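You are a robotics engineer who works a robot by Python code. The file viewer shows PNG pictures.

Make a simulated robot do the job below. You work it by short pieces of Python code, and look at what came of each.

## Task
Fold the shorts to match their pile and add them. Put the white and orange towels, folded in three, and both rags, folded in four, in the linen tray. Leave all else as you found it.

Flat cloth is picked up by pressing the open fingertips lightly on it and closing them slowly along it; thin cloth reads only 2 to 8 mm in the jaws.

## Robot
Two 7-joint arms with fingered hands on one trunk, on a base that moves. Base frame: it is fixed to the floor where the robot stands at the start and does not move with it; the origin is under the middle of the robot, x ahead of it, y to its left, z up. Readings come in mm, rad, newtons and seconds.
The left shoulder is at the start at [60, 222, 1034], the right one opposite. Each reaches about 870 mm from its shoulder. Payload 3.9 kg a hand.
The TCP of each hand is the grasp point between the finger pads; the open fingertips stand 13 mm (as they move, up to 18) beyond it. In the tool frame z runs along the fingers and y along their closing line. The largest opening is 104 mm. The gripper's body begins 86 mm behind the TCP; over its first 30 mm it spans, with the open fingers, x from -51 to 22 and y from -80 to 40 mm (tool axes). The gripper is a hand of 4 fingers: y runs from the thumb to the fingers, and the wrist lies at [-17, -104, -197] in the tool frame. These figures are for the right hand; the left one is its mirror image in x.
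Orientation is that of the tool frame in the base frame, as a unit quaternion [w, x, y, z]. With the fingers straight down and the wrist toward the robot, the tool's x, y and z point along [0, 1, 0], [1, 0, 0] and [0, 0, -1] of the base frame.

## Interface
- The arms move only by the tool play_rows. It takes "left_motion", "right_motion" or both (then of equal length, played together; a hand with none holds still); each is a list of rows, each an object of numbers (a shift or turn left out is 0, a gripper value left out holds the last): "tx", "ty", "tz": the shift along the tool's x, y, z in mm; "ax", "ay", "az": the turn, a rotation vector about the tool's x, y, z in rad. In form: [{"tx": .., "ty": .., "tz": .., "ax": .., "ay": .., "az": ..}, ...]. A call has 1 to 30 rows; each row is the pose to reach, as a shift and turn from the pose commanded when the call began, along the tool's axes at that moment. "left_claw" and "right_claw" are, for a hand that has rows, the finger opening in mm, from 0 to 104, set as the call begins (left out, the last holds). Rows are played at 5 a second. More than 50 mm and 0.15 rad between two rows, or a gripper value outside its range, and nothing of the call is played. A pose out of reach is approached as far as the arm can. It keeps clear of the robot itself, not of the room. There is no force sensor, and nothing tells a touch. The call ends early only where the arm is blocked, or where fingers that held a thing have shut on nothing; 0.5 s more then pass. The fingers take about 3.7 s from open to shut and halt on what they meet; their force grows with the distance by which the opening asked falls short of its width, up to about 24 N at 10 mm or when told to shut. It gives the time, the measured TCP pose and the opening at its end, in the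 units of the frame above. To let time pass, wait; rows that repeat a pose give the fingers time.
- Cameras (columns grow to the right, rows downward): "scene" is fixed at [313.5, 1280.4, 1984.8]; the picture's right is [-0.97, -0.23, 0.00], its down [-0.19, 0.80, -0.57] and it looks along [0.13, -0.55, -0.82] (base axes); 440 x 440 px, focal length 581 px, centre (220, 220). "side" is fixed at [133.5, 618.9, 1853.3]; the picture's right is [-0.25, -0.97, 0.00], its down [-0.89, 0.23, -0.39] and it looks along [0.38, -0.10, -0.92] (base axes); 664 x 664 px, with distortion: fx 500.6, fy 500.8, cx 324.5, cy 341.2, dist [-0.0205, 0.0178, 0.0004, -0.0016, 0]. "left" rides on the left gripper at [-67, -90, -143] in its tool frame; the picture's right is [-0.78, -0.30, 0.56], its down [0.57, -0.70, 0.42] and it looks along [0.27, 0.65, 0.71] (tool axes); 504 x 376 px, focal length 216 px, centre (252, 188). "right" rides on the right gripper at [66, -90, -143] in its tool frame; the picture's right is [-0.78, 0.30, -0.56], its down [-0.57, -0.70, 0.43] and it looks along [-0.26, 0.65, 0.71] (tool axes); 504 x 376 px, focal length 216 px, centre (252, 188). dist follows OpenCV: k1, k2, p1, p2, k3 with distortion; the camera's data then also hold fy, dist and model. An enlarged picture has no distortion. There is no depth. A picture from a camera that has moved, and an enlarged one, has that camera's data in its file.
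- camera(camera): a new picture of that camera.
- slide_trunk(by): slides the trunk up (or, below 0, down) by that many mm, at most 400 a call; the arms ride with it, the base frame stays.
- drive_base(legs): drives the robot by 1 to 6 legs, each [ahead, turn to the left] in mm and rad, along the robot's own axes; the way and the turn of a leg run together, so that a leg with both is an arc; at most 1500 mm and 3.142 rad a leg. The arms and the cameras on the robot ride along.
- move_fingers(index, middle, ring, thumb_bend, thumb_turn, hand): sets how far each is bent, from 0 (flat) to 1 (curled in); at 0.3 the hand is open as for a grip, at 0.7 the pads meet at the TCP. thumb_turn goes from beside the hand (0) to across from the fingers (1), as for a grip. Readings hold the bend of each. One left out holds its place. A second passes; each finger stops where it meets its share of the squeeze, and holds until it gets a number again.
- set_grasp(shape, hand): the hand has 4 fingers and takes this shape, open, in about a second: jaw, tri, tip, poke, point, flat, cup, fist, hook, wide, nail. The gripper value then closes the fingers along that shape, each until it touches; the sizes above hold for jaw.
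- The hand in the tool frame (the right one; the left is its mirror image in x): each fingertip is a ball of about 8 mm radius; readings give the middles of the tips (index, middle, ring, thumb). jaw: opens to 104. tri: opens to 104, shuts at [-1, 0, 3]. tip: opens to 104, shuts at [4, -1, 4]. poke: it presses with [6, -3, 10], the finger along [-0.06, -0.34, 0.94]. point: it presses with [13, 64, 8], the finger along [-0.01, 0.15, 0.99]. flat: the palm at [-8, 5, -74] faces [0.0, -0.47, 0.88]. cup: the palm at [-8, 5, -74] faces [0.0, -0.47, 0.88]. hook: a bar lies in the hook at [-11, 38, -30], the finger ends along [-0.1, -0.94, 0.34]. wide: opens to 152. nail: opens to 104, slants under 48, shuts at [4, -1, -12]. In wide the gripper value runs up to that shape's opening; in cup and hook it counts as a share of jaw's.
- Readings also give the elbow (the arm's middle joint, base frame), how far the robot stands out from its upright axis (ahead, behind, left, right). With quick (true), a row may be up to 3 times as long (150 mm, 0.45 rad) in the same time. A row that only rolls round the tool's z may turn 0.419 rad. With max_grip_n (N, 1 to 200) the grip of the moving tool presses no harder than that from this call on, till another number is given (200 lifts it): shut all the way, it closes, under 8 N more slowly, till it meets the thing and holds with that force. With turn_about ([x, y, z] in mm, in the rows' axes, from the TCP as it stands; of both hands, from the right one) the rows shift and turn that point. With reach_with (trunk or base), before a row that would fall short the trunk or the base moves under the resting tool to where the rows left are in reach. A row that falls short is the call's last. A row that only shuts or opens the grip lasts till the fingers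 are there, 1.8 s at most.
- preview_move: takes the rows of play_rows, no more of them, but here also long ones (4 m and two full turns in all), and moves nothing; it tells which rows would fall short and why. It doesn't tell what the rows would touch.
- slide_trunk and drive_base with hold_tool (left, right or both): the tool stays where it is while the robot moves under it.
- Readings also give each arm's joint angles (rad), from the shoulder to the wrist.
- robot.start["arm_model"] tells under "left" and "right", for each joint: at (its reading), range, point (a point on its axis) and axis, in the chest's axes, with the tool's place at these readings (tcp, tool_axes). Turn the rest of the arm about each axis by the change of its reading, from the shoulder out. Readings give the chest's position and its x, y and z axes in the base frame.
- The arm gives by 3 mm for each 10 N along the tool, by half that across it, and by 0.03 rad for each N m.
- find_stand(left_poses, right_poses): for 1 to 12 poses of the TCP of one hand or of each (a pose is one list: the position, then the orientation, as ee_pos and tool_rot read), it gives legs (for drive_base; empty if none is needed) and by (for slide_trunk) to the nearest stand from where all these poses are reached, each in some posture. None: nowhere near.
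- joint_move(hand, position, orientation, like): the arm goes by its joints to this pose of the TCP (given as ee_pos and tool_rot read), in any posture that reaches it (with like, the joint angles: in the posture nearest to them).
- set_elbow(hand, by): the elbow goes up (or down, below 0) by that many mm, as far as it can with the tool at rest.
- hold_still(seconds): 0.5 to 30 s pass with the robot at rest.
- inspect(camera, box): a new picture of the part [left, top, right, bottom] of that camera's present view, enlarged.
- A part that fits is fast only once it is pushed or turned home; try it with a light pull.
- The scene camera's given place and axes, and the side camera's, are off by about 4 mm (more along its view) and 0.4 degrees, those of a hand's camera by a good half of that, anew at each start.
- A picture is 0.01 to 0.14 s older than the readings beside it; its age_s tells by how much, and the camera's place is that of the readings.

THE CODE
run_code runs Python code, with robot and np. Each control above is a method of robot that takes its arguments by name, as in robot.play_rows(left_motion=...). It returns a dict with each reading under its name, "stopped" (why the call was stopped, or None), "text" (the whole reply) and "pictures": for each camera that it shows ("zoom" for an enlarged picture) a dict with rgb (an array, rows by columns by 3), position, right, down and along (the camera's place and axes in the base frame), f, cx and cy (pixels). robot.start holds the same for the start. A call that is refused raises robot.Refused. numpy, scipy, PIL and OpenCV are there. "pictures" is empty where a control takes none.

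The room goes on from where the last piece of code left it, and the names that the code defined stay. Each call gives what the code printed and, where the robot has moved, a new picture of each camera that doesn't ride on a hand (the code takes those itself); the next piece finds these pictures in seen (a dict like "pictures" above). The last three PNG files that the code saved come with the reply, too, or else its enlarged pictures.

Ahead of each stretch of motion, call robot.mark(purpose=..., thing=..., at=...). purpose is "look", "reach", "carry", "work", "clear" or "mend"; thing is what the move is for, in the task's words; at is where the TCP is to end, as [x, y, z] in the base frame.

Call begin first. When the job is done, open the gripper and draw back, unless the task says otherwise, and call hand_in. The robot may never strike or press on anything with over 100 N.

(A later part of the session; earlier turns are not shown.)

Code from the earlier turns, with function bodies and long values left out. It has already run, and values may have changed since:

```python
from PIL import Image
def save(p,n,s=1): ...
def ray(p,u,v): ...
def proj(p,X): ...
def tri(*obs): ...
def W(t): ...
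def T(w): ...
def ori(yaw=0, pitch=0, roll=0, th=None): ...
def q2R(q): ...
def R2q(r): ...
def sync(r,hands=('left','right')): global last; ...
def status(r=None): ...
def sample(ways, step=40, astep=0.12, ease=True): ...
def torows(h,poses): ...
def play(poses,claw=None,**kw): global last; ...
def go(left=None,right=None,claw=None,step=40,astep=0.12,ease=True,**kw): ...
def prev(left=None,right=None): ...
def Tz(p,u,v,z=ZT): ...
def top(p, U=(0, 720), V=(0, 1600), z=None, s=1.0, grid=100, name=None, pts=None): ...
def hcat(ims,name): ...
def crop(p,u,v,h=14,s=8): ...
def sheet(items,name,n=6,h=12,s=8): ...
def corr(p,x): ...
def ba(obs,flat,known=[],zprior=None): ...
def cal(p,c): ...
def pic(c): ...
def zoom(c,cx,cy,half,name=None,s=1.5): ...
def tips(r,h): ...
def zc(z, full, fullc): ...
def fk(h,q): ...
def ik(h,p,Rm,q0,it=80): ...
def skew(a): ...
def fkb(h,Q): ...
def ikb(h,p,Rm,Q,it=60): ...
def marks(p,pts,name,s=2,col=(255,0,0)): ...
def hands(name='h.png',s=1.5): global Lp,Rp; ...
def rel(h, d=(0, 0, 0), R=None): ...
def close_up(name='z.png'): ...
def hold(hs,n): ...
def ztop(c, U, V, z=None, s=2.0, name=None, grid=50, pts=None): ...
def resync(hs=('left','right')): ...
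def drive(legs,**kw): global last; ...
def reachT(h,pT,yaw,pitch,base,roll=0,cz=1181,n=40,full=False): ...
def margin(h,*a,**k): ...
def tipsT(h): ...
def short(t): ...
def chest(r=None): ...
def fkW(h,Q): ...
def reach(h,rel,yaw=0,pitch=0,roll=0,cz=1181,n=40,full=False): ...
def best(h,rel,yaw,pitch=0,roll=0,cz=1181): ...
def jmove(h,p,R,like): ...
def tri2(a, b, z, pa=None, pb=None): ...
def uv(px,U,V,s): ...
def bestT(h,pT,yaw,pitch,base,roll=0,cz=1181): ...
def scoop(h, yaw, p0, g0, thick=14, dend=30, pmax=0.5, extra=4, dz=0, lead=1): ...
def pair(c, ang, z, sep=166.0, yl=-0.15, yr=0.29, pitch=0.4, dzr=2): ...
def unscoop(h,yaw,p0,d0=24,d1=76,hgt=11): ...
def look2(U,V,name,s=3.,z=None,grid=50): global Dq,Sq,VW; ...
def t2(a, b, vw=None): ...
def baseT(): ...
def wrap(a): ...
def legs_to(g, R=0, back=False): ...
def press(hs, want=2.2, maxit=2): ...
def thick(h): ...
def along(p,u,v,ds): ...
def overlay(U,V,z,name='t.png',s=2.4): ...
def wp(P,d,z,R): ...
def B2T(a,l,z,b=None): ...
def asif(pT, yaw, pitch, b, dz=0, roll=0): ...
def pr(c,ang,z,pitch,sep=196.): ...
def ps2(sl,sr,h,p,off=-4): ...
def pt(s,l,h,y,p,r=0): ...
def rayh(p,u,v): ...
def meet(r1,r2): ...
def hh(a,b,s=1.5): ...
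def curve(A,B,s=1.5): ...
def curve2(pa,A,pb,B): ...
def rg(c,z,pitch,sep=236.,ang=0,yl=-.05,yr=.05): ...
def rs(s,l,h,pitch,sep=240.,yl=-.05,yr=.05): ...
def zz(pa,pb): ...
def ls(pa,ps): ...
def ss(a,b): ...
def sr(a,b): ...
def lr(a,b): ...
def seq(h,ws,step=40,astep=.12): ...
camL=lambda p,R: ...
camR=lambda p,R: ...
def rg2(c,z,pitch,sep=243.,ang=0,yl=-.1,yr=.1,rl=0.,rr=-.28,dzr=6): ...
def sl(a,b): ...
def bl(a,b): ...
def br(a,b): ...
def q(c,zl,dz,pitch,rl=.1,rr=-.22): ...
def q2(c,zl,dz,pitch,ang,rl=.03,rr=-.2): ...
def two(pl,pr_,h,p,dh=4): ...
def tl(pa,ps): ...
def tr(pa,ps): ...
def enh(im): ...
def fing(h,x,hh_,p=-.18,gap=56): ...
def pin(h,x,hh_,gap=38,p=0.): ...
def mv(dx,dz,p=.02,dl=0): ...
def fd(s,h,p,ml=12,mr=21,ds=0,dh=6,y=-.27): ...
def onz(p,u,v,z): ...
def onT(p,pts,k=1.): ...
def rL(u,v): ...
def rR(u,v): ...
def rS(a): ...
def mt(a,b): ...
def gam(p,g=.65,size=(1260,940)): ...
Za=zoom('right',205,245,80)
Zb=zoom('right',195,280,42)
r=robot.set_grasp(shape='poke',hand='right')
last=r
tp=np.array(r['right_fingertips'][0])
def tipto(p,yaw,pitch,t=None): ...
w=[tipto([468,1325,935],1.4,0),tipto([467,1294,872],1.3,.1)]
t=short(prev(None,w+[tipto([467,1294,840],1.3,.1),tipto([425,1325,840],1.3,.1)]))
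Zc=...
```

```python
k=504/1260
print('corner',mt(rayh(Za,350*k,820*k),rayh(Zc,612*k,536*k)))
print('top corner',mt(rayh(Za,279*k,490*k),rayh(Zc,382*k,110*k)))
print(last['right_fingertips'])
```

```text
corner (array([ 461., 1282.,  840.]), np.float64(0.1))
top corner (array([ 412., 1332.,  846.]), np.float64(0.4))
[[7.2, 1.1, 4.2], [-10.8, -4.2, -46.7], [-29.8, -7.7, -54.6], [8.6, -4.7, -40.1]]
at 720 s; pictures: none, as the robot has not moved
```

```python
tp=np.array(last['right_fingertips'][0]);print(tp)
def P(u,v,z): return tipto([u-.7,v-2.6,z],1.3,.1)
play({'right':[P(467.5,1294,858),P(467.5,1293,849),P(467.5,1293,844.5)]})
status();print(tipsT('right')[0],last['right_fingertips'][0])
Zc=zoom('right',215,250,70);gam(Zc).save('z.png')
```

```text
[7.2 1.1 4.2]
left T [-400.2 1413.7  979.5] err [-2.2  2.1 -0.5] rot err 0.006 gap 40.0 elb [-678. 1042. 1242.] q [ 0.12  1.81 -0.35  2.51  0.88 -0.71  1.01]
right T [ 474.5 1290.5  849.2] err [0.7 3.6 0.6] rot err 0.009 gap 0.0 elb [ 317.  975. 1293.] q [ 0.9   2.11 -1.75  1.85  2.32 -0.01 -0.41]
base [-176.  927.] 1.554 chest z 1181.0 t 721.0 stopped None
[ 467. 1293.  846.] [7.5, 0.2, 3.2]
at 721 s; pictures: scene, side, z.png
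```

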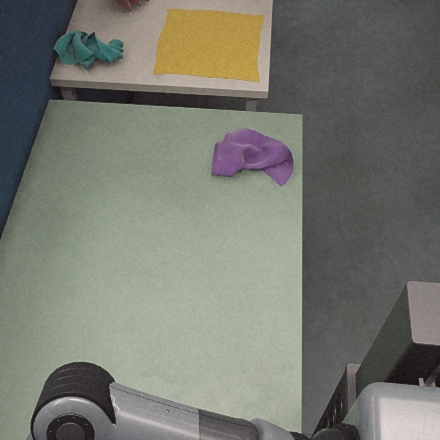

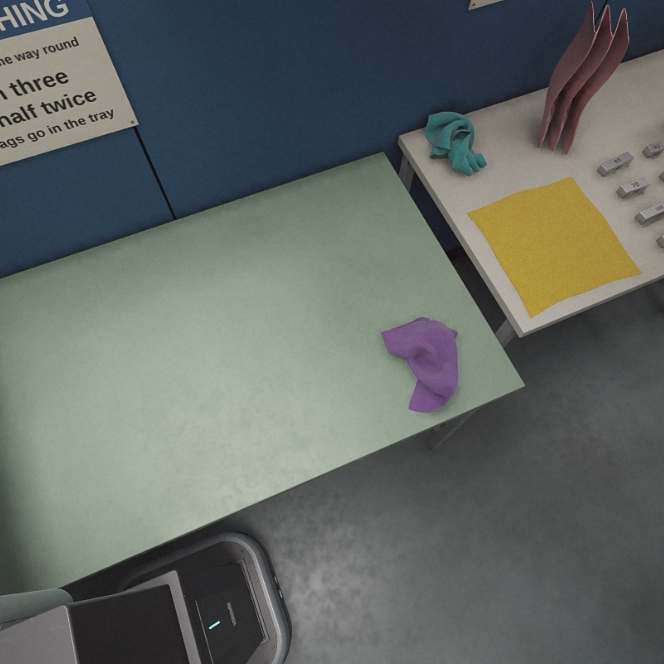

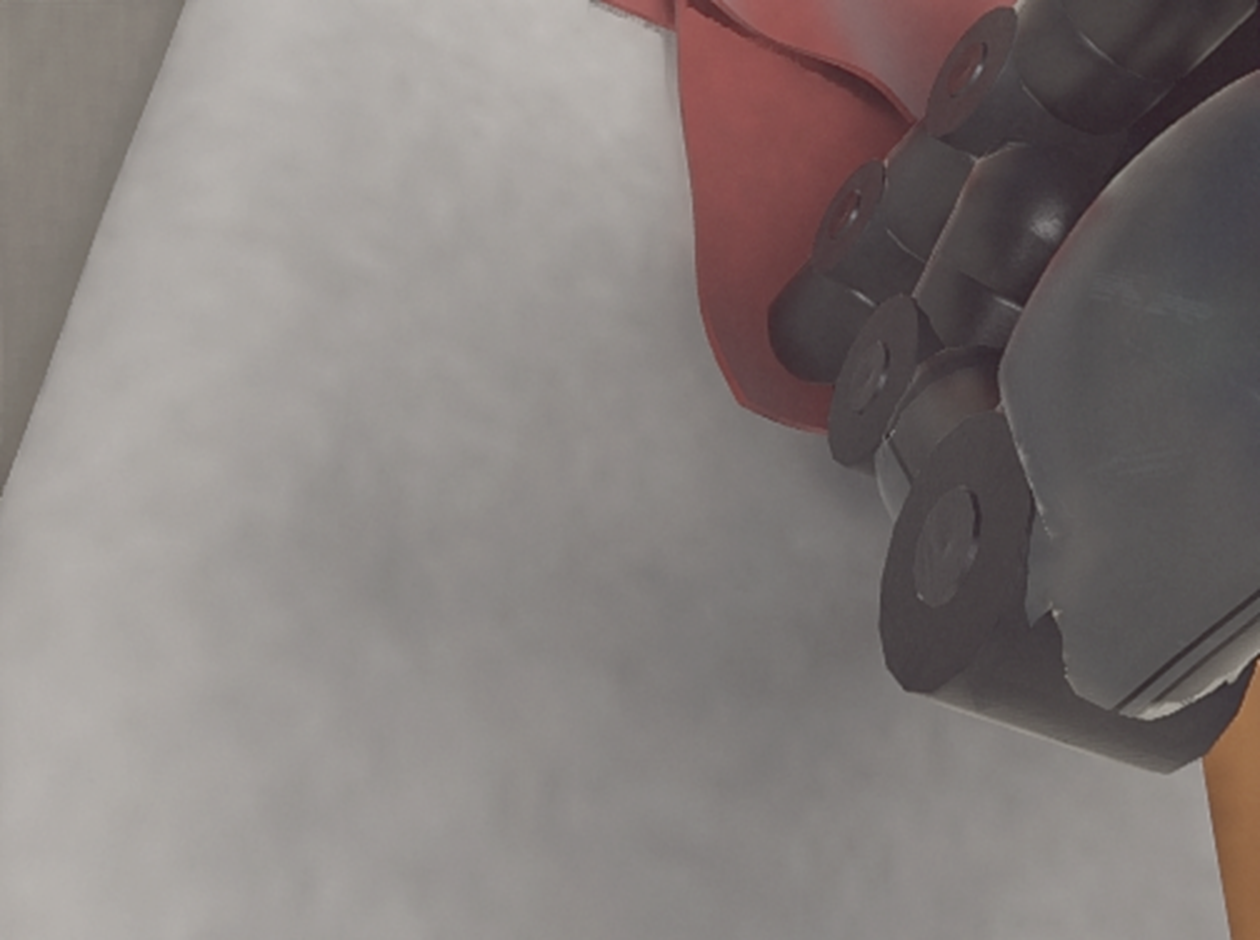

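```python
R0=pic('right');ta=top(R0,(370,560),(1250,1480),840,3.6,25,None,[tipsT('right')[0]])
play({'right':[P(462,1297.5,844.5),P(456,1302,844.5)]})
status();print(tipsT('right')[0],last['right_fingertips'][0])
Zc=zoom('right',215,220,100);gam(Zc).save('z.png');Rp=pic('right');tb=top(Rp,(370,560),(1250,1480),840,3.6,25,None,[tipsT('right')[0]]);hcat([ta,tb],'t.png')
```

```text
left T [-400.2 1413.6  979.5] err [-2.2  2.  -0.5] rot err 0.006 gap 40.0 elb [-678. 1042. 1242.] q [ 0.12  1.81 -0.35  2.51  0.88 -0.71  1.01]
right T [ 462.8 1298.6  848.5] err [ 0.6  2.7 -0.1] rot err 0.008 gap 0.0 elb [ 315.  989. 1301.] q [ 0.54  2.1  -1.41  1.88  2.4   0.04 -0.42]
base [-176.  927.] 1.554 chest z 1181.0 t 721.9 stopped None
[ 456. 1301.  845.] [7.5, 0.2, 3.2]
at 722 s; pictures: scene, side, z.png, t.png
```

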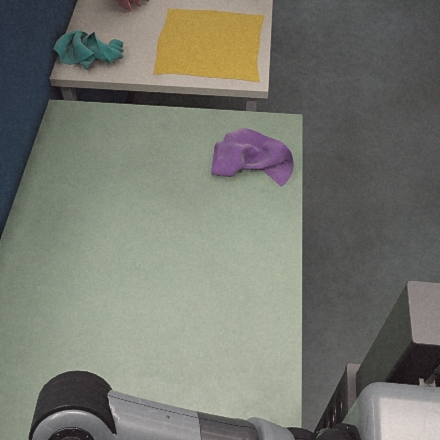

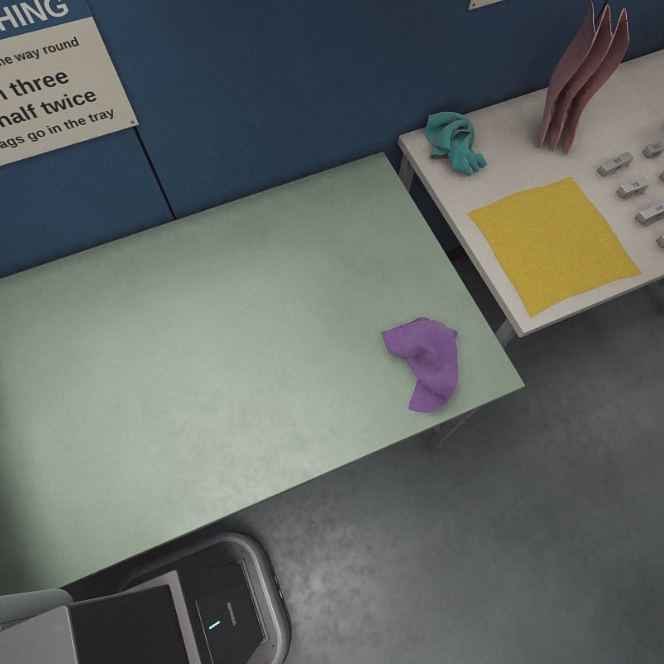

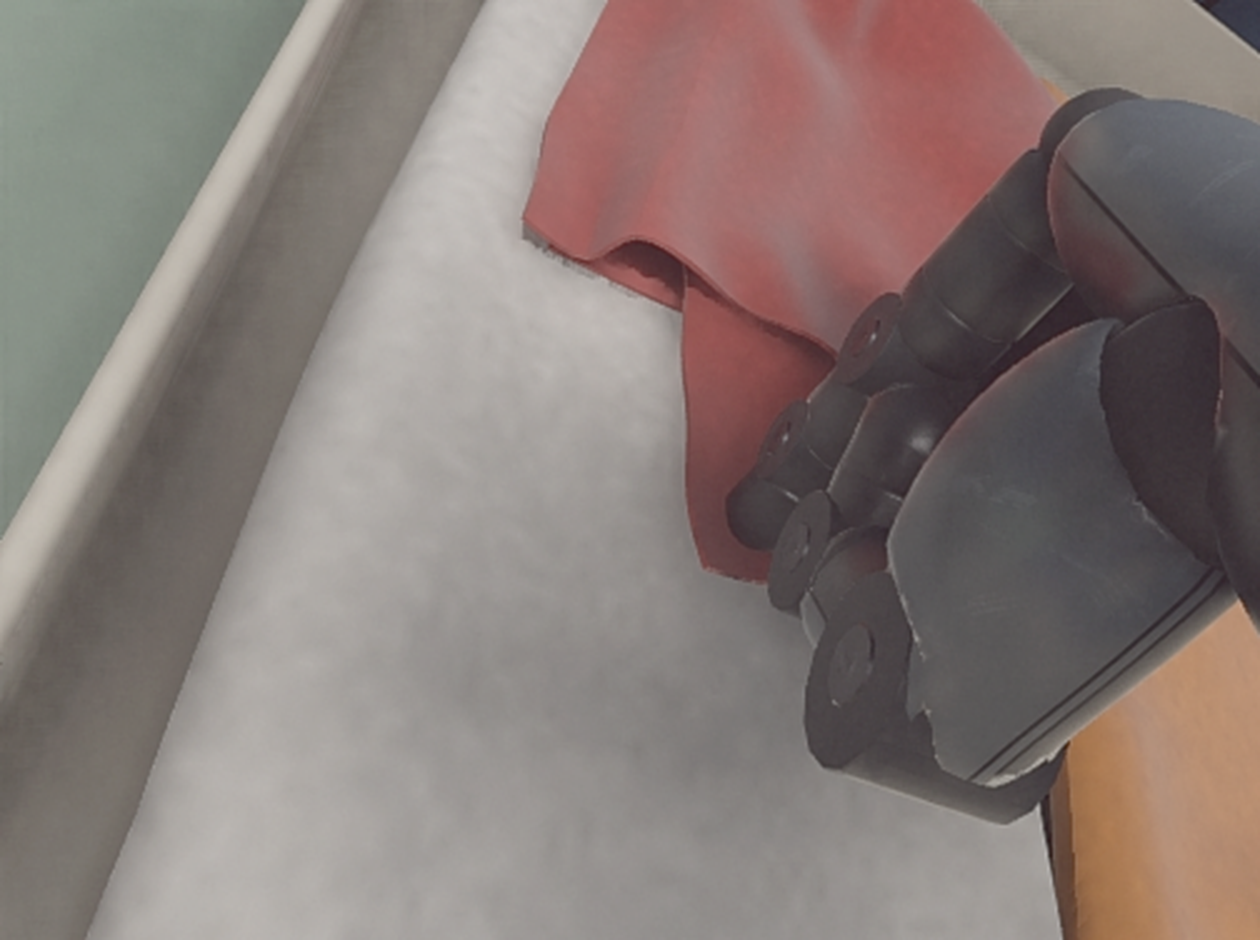

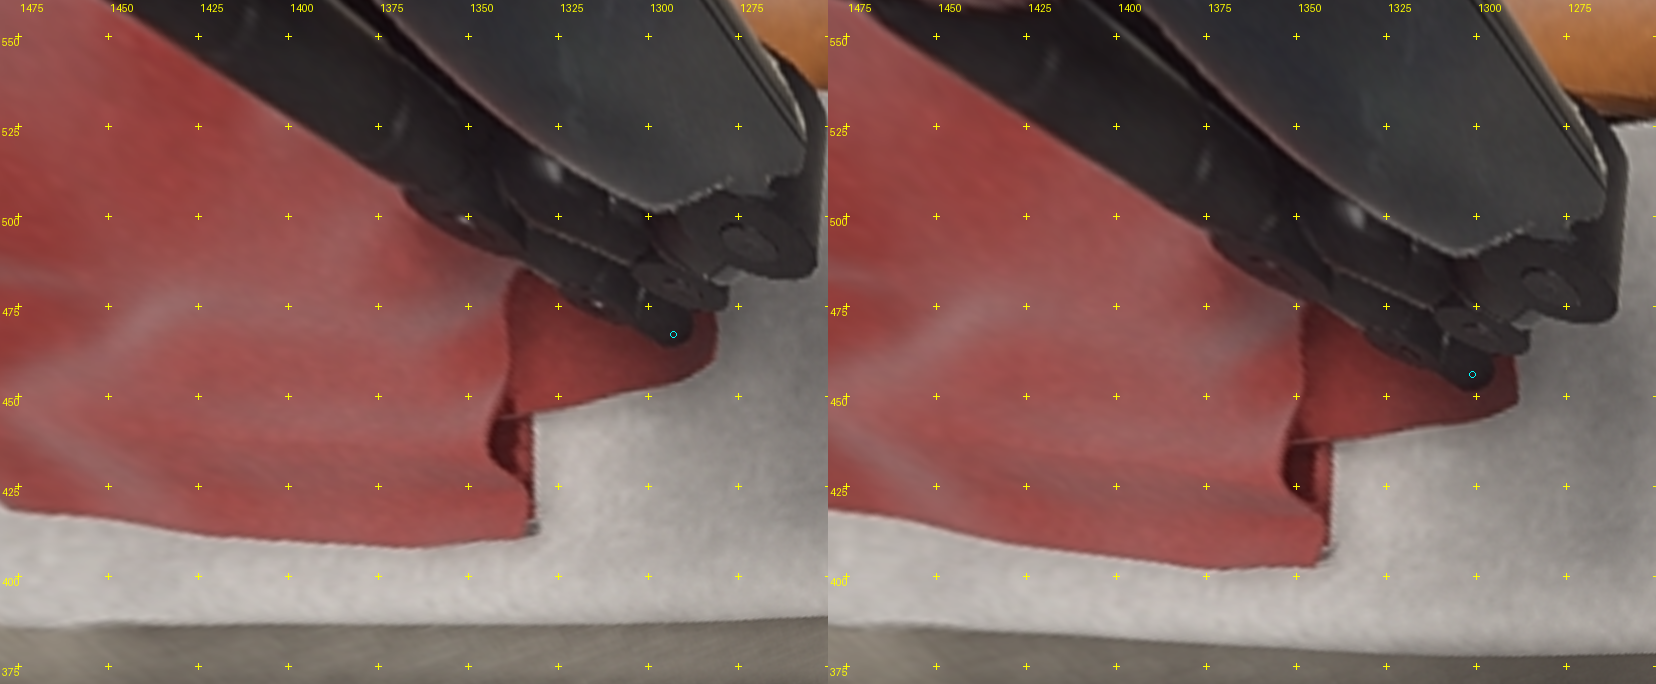

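```python
play({'right':[P(461,1298,844.5),P(466.5,1294,844.5),P(466.5,1294,852),P(467,1305,885),tipto([468,1335,915],1.36,0),tipto([468,1360,928],1.4,-.08)]})
r=robot.set_grasp(shape='jaw',hand='right');last=r
status();print(tipsT('right'))
Zd=zoom('right',215,190,110);gam(Zd).save('z.png');Rp=pic('right');top(Rp,(360,600),(1250,1530),850,3.6,25,'t.png')
```

```text
left T [-399.8 1413.7  979.5] err [-1.9  2.2 -0.5] rot err 0.006 gap 40.0 elb [-678. 1042. 1242.] q [ 0.12  1.81 -0.35  2.51  0.88 -0.71  1.01]
right T [ 476.2 1360.4  931.9] err [ 0.9  2.6 -0.4] rot err 0.004 gap 93.6 elb [ 318.  999. 1296.] q [ 0.63  2.05 -1.18  1.69  2.1  -0.5  -0.14]
base [-176.  927.] 1.554 chest z 1181.0 t 724.4 stopped None
[[ 473. 1415.  923.]
 [ 495. 1409.  924.]
 [ 518. 1404.  926.]
 [ 467. 1306.  935.]]
at 726 s; pictures: scene, side, z.png, t.png
```

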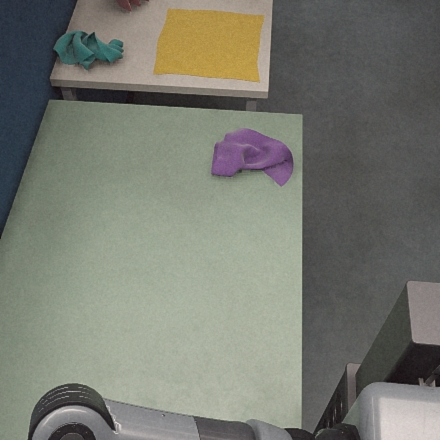

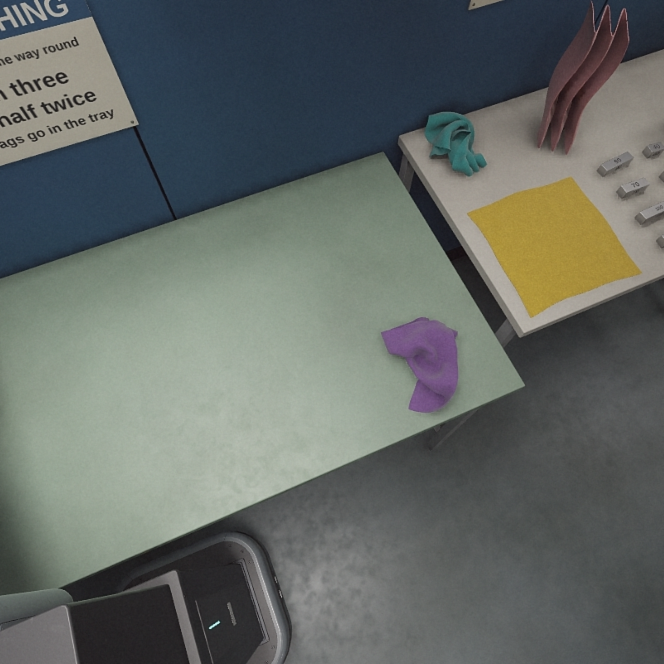

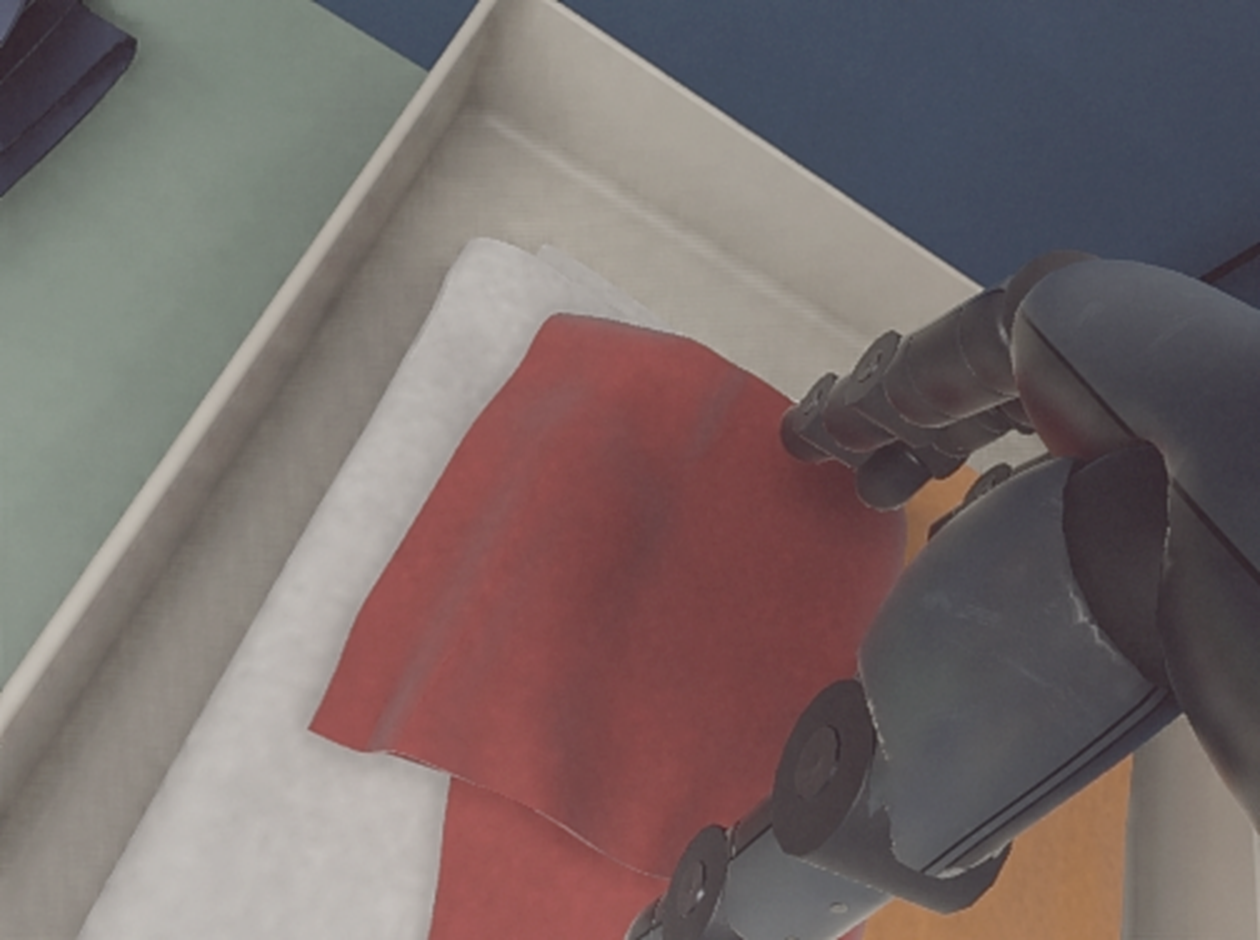

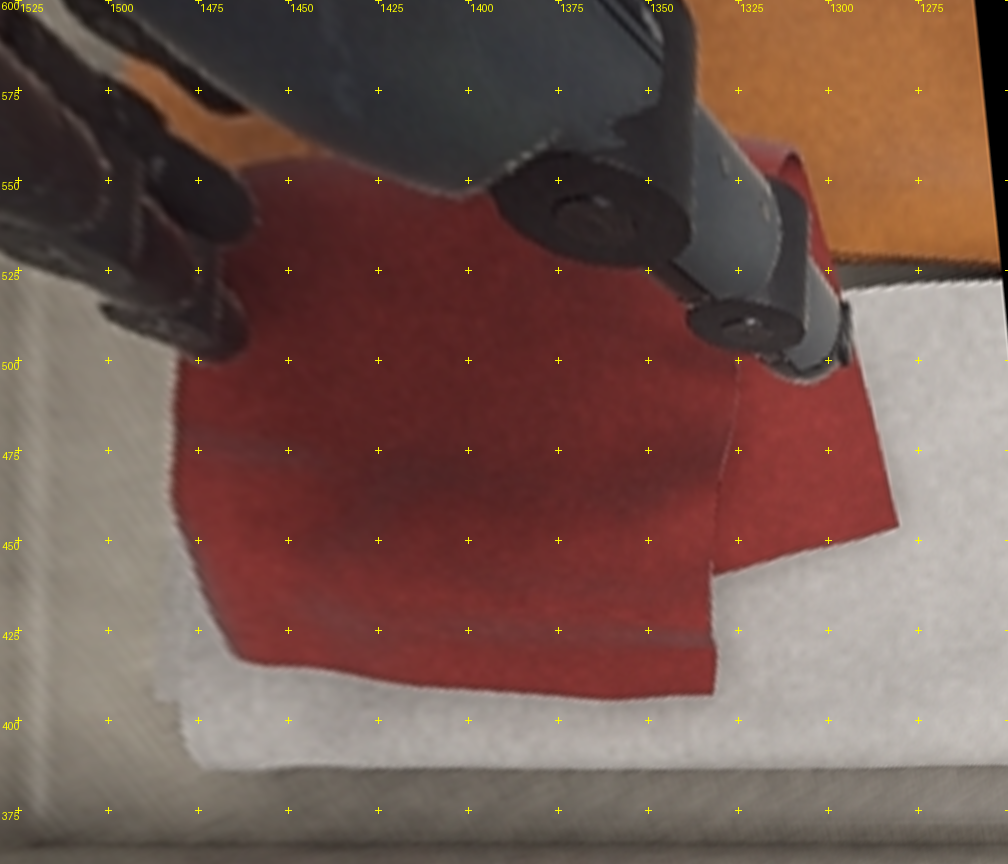

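```python
robot.mark(purpose='mend',thing='red rag',at=[float(x) for x in W([478,1450,860])])
w=[(W([477,1430,915]),ori(1.5,-.12)),(W([477,1450,890]),ori(1.55,-.12)),(W([477,1450,860]),ori(1.55,-.12))]
t=short(prev(None,w));print(t)
if t.startswith('every'):
    S=sample(dict(right=w),18,.1,True);print(len(S['right']));play(S,claw=dict(right=48));status();print(tipsT('right'))
    Ze=zoom('right',225,215,100);gam(Ze).save('z.png')
```

```text
every row is in reach
9
left T [-400.1 1413.5  979.6] err [-2.1  2.  -0.4] rot err 0.006 gap 40.0 elb [-678. 1042. 1242.] q [ 0.12  1.81 -0.35  2.51  0.88 -0.71  1.01]
right T [ 477.2 1452.3  859.6] err [-0.2  2.3 -0.4] rot err 0.004 gap 47.1 elb [ 328. 1089. 1198.] q [ 0.75  1.58 -1.16  1.21  2.   -0.68 -0.34]
base [-176.  927.] 1.554 chest z 1180.9 t 728.9 stopped None
[[ 468. 1483.  852.]
 [ 489. 1483.  852.]
 [ 510. 1484.  856.]
 [ 476. 1420.  861.]]
at 729 s; pictures: scene, side, z.png
```

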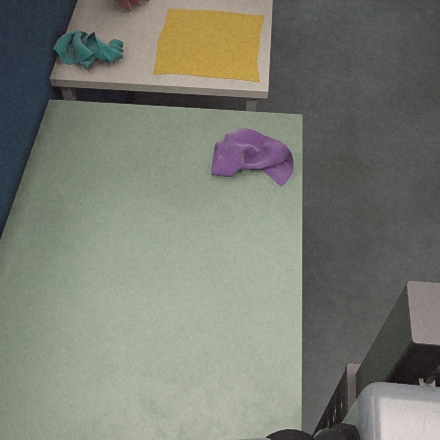

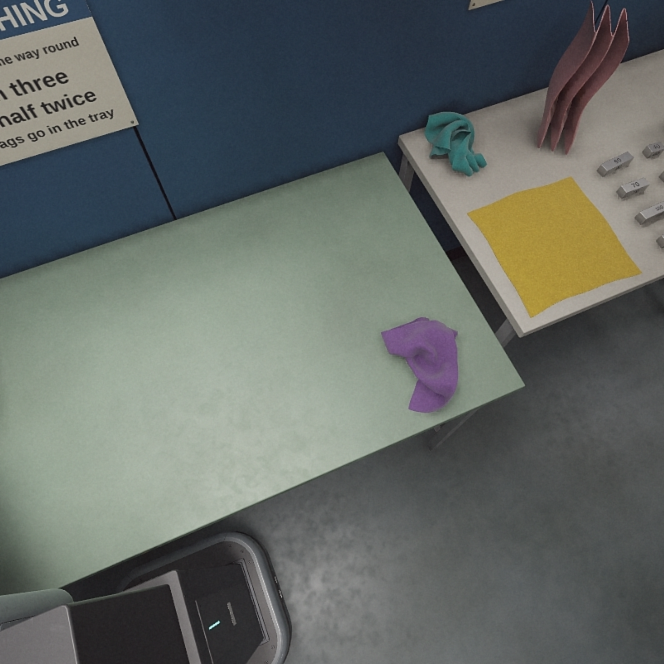

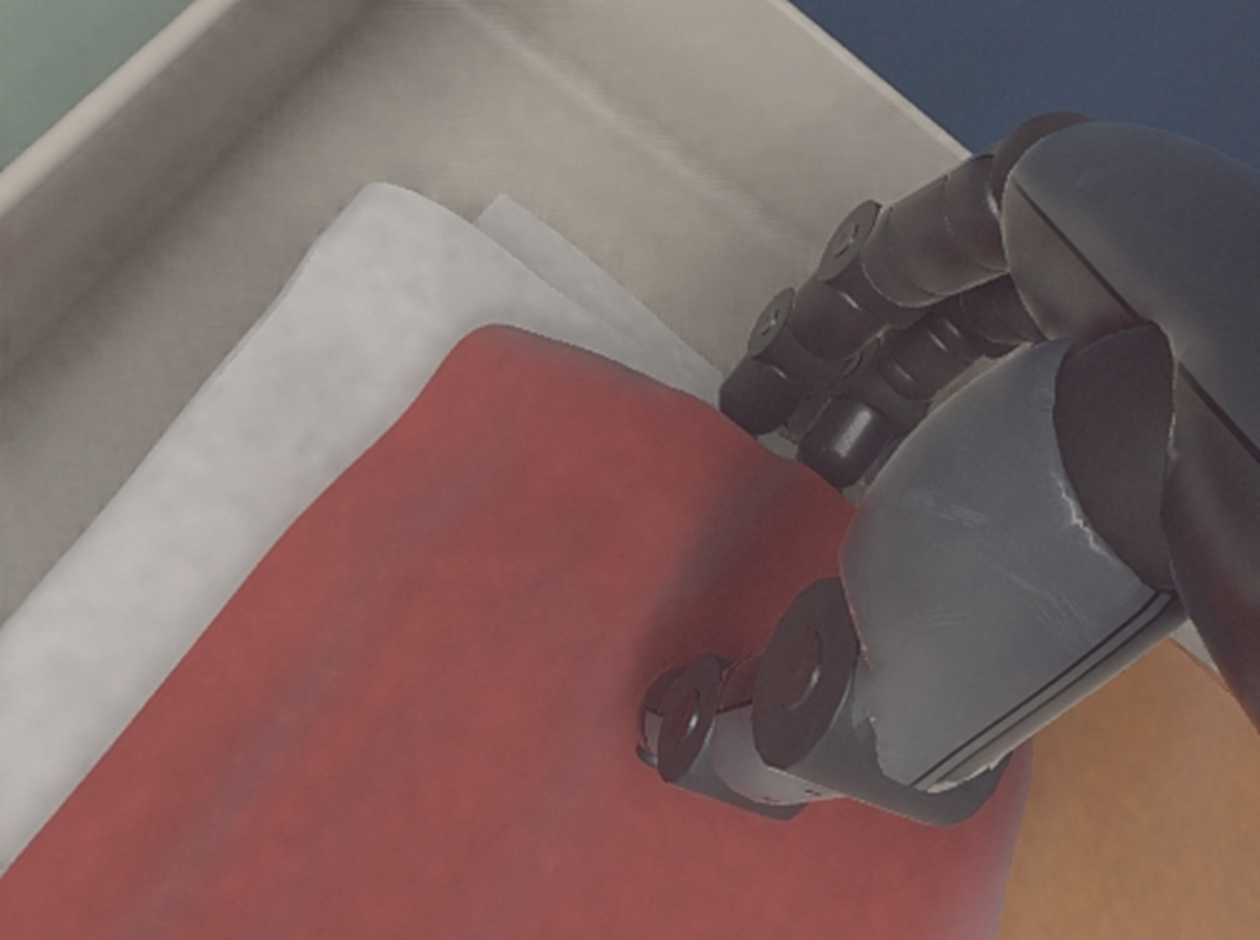

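```python
play({'right':[(W([477,1450,856]),ori(1.55,-.06))]*9},claw=dict(right=0))
print(thick('right'))
play({'right':[(W([477,1448,864]),ori(1.55,-.06)),(W([477,1444,878]),ori(1.55,-.06)),(W([477,1440,890]),ori(1.55,-.06))]})
status();print(thick('right'))
Ze=zoom('right',215,225,110);gam(Ze).save('z.png')
```

```text
[2.5 3.4]
left T [-400.  1413.5  979.7] err [-2.   2.  -0.3] rot err 0.006 gap 40.0 elb [-678. 1042. 1242.] q [ 0.12  1.81 -0.35  2.51  0.88 -0.71  1.01]
right T [ 477.2 1442.7  889.6] err [-0.2  2.7 -0.4] rot err 0.003 gap 0.0 elb [ 332. 1064. 1222.] q [ 0.71  1.7  -1.13  1.34  2.06 -0.62 -0.35]
base [-176.  927.] 1.554 chest z 1180.9 t 732.6 stopped None
[1.5 2.7]
at 733 s; pictures: scene, side, z.png
```

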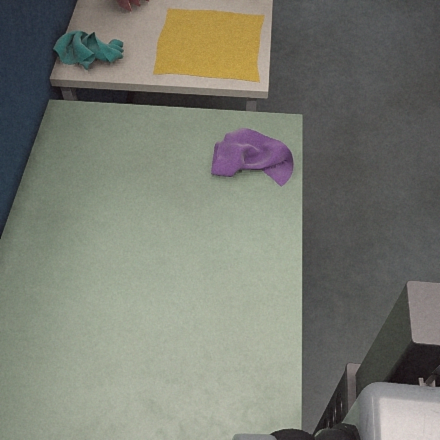

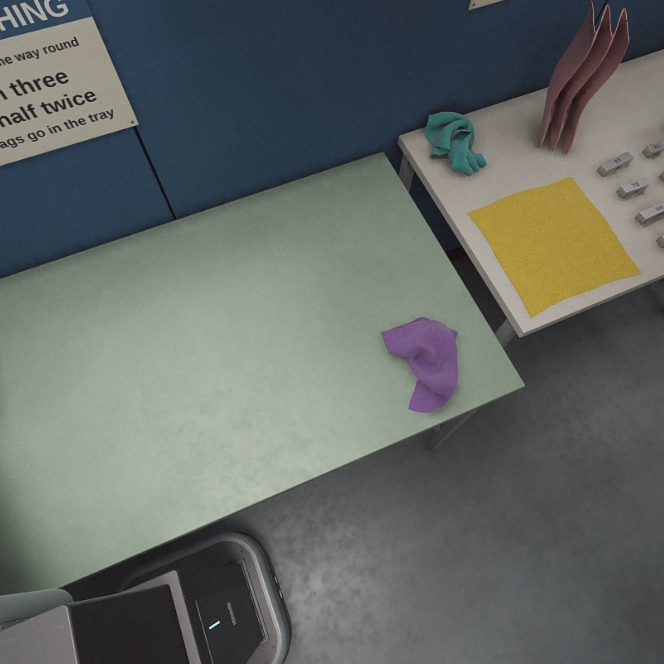

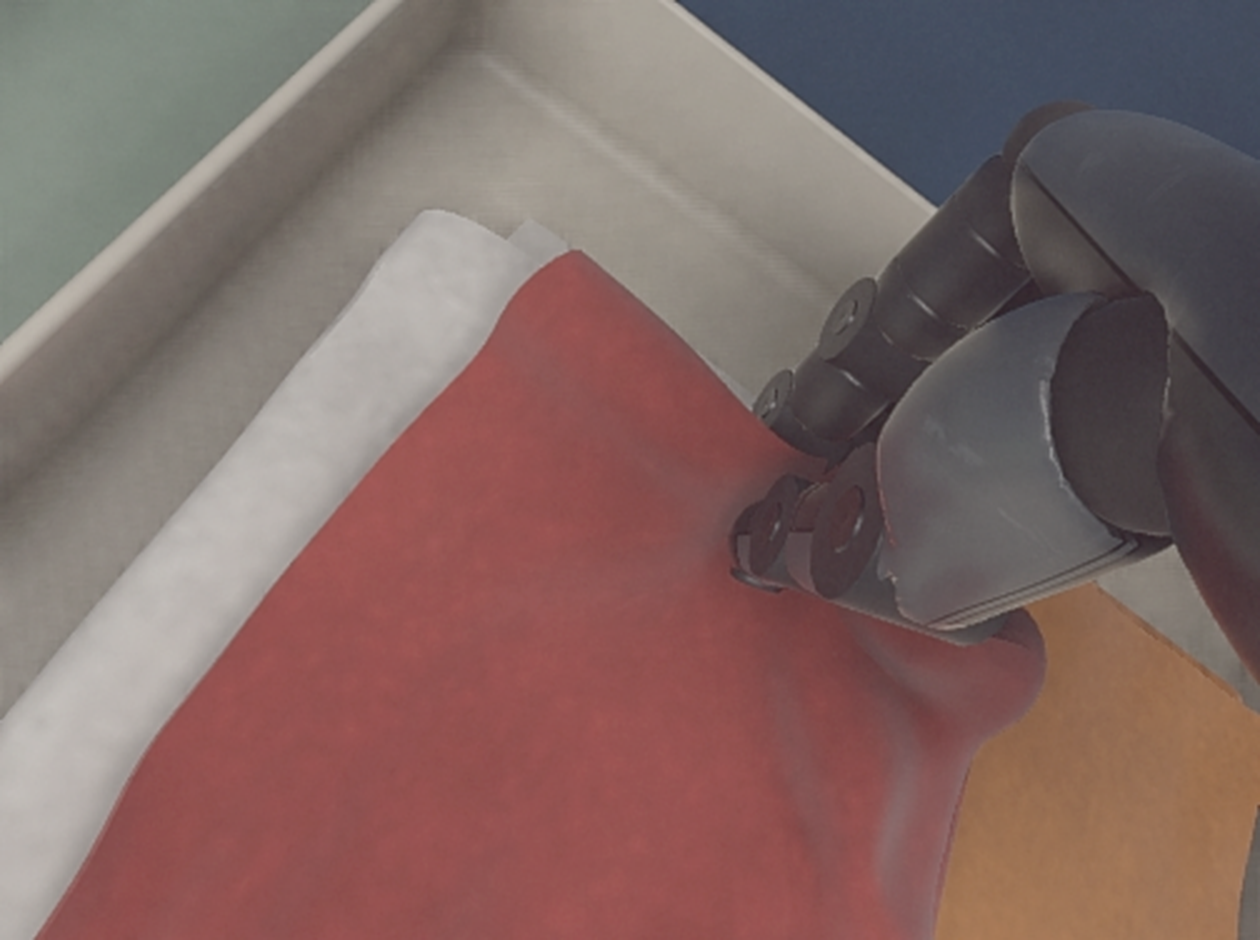

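```python
b=baseT();pe=B2T(520,-130,1185,b);print(pe)
w=[(W([477,1405,960]),ori(1.55,-.06)),(W([470,1375,1060]),ori(1.55,-.05)),(W([380,1385,1150]),ori(1.55,0)),(W(pe),ori(b[2],.1))]
t=short(prev(None,w));print(t)
if t.startswith('every'):
    go(right=w,step=42);status();print(thick('right'));hands('h.png')
```

```text
[ -37.56010164 1445.06370367 1185.        ]
every row is in reach
left T [-399.8 1413.6  979.7] err [-1.8  2.1 -0.3] rot err 0.006 gap 40.0 elb [-678. 1042. 1242.] q [ 0.11  1.8  -0.35  2.51  0.88 -0.71  1.  ]
right T [ -37.2 1446.2 1184.2] err [ 0.2  1.2 -0.8] rot err 0.006 gap 0.0 elb [ 270. 1201. 1214.] q [ 1.21  1.2  -0.64  2.32  1.18 -1.71  1.25]
base [-176.  927.] 1.556 chest z 1181.3 t 737.4 stopped None
[1.5 2.7]
at 738 s; pictures: scene, side, h.png
```

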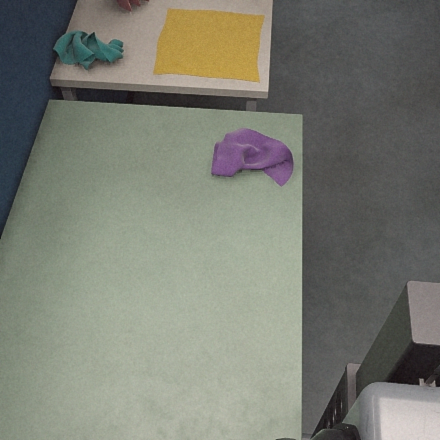

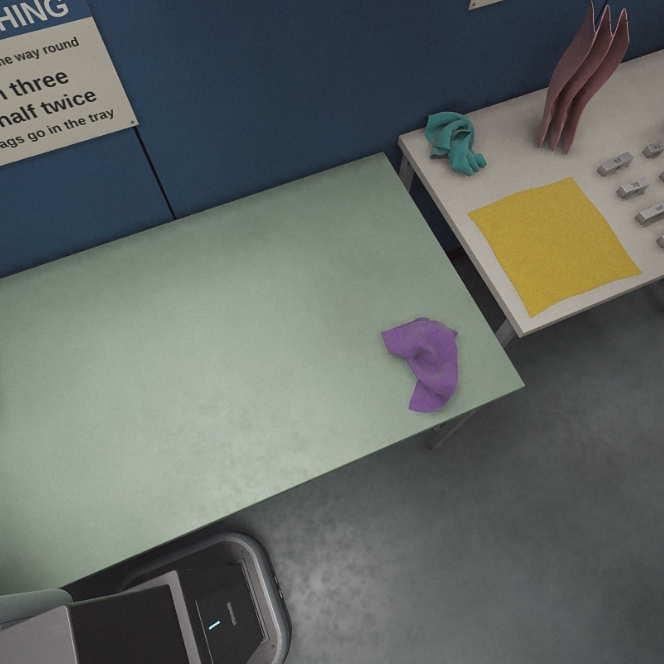

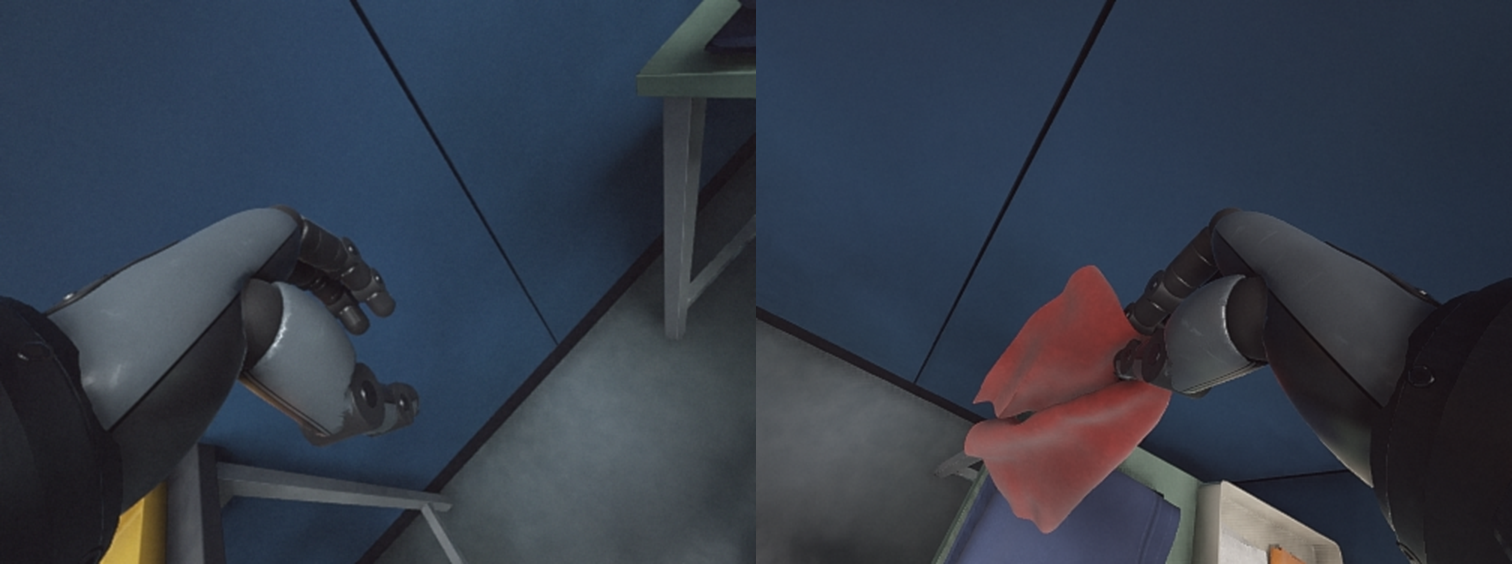

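```python
robot.mark(purpose='mend',thing='red rag',at=[float(x) for x in W([268,472,1185])])
r=drive([[-250,0],[-115,-baseT()[2]]]);status();print(thick('right'));hands('h.png')
```

```text
left T [229.5 841.2 979.8] err [-2.1  3.9 -0.2] rot err 0.006 gap 40.0 elb [-148. 1113. 1239.] q [ 0.12  1.8  -0.35  2.51  0.88 -0.72  1.  ]
right T [ 267.5  479.7 1184.5] err [-2.3  2.7 -0.5] rot err 0.010 gap 0.0 elb [  28.  168. 1214.] q [ 1.21  1.21 -0.64  2.32  1.18 -1.71  1.25]
base [-250.  609.] -0.002 chest z 1181.3 t 744.6 stopped None
[2.  2.2]
at 746 s; pictures: scene, side, h.png
```

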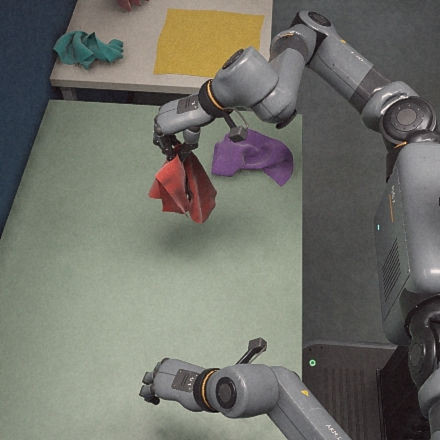

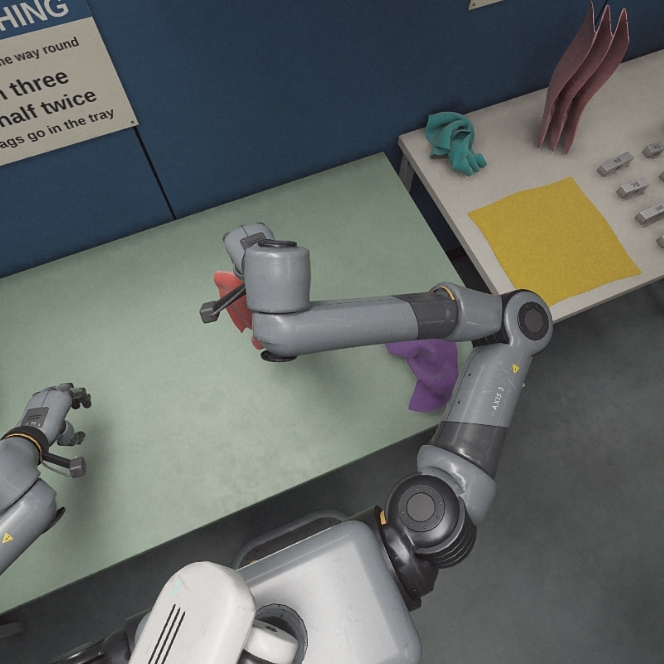

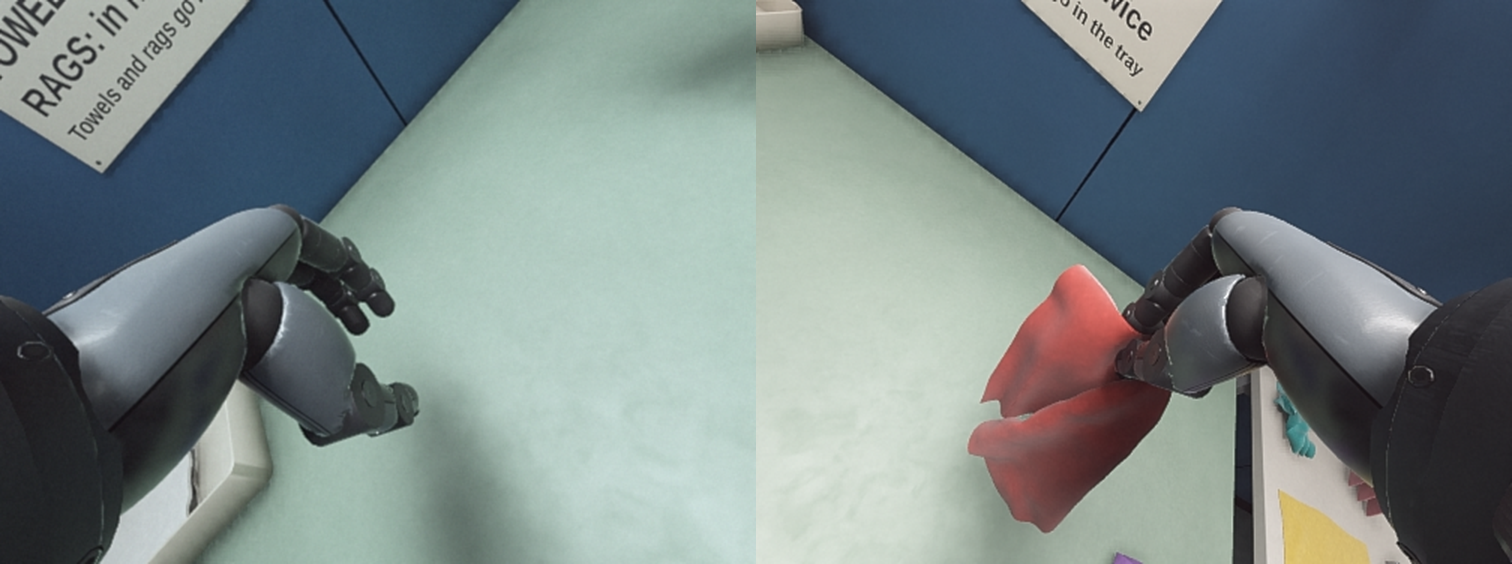

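```python
Zsc=cal(zoom('scene',183,185,48),'scene');Zbc=zoom('right',200,270,100)
hcat([gam(Zsc,.8,(940,940)),gam(Zbc,.8,(1008,752))],'z.png')
```

```text
at 747 s; pictures: z.png
```

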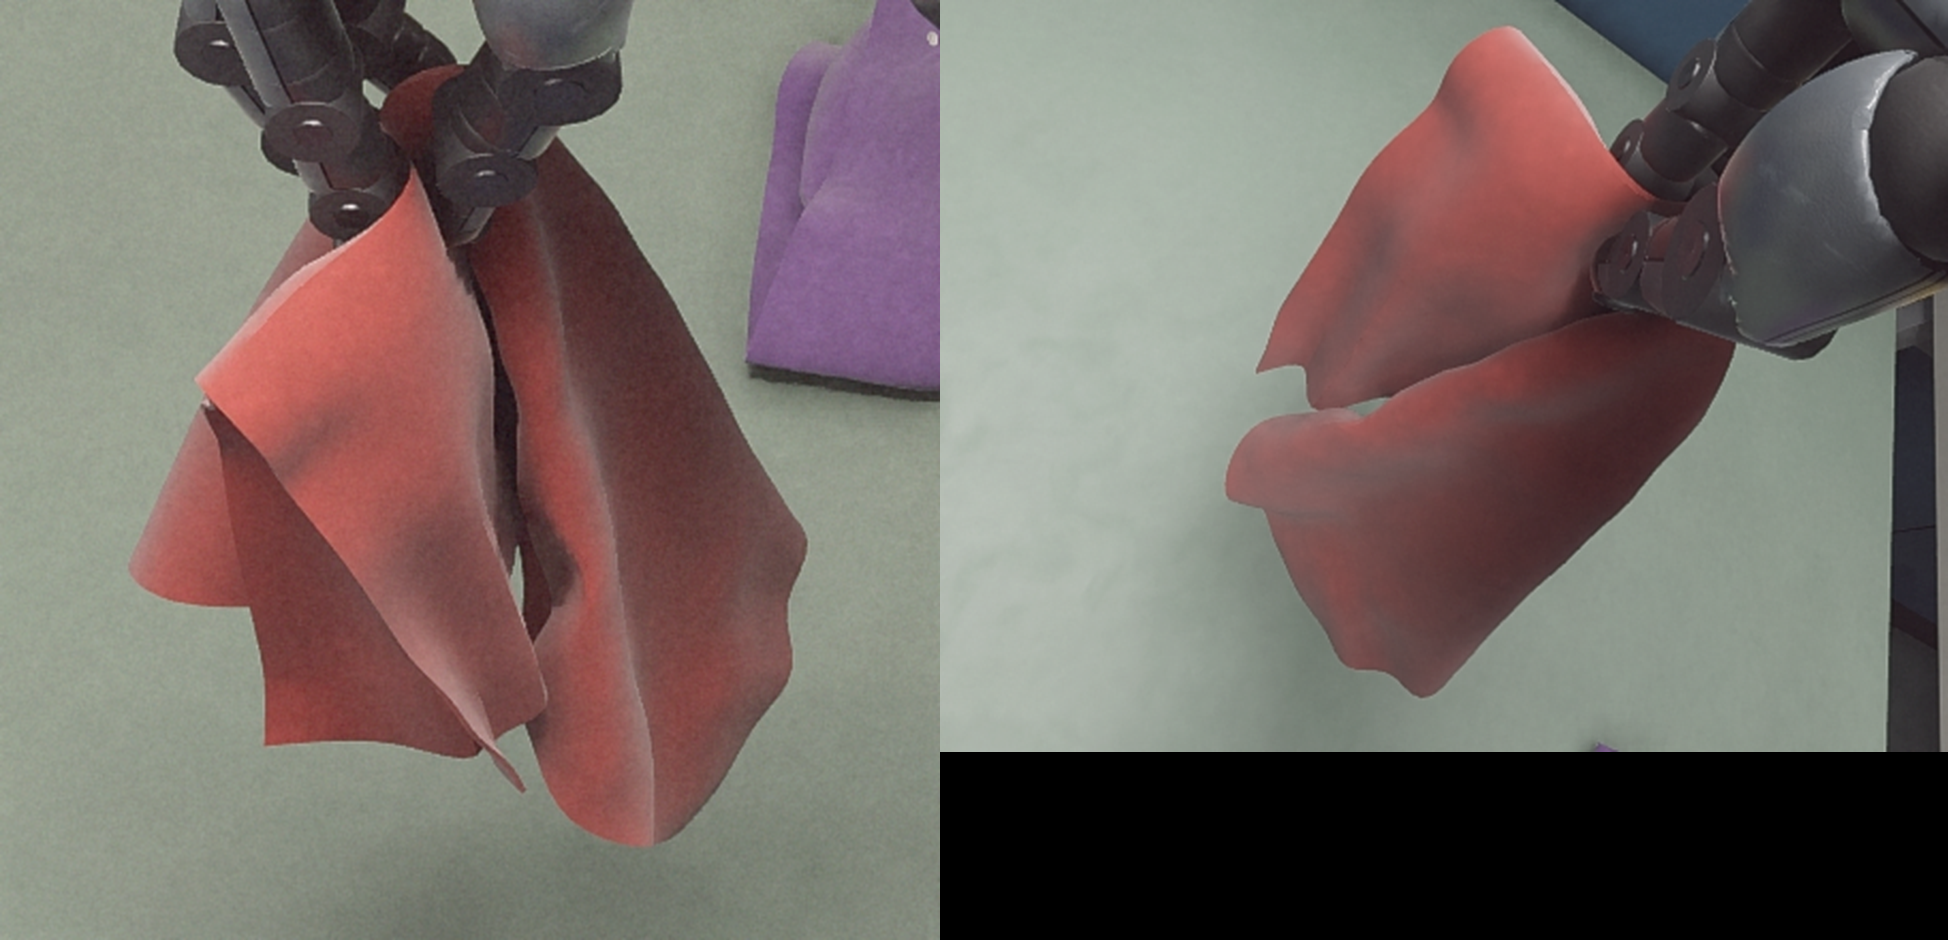

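```python
def rs(u,v,n=940): return rayh(Zsc,u*440/n,v*440/n)
def rb(u,v,x0=940): return rayh(Zbc,(u-x0)/2,v/2)
print('corner',mt(rs(523,793),rb(1257,372)))
print('ridge end',mt(rs(197,380),rb(1510,28)))
print('bend',mt(rs(546,700),rb(1315,405)))
Zsd=cal(zoom('side',245,305,48),'side');gam(Zsd,.8,(940,940)).save('z.png')
```

```text
corner (array([ 248.,  520., 1052.]), np.float64(4.8))
ridge end (array([ 298.,  525., 1184.]), np.float64(0.4))
bend (array([ 245.,  501., 1059.]), np.float64(5.2))
at 747 s; pictures: z.png
```

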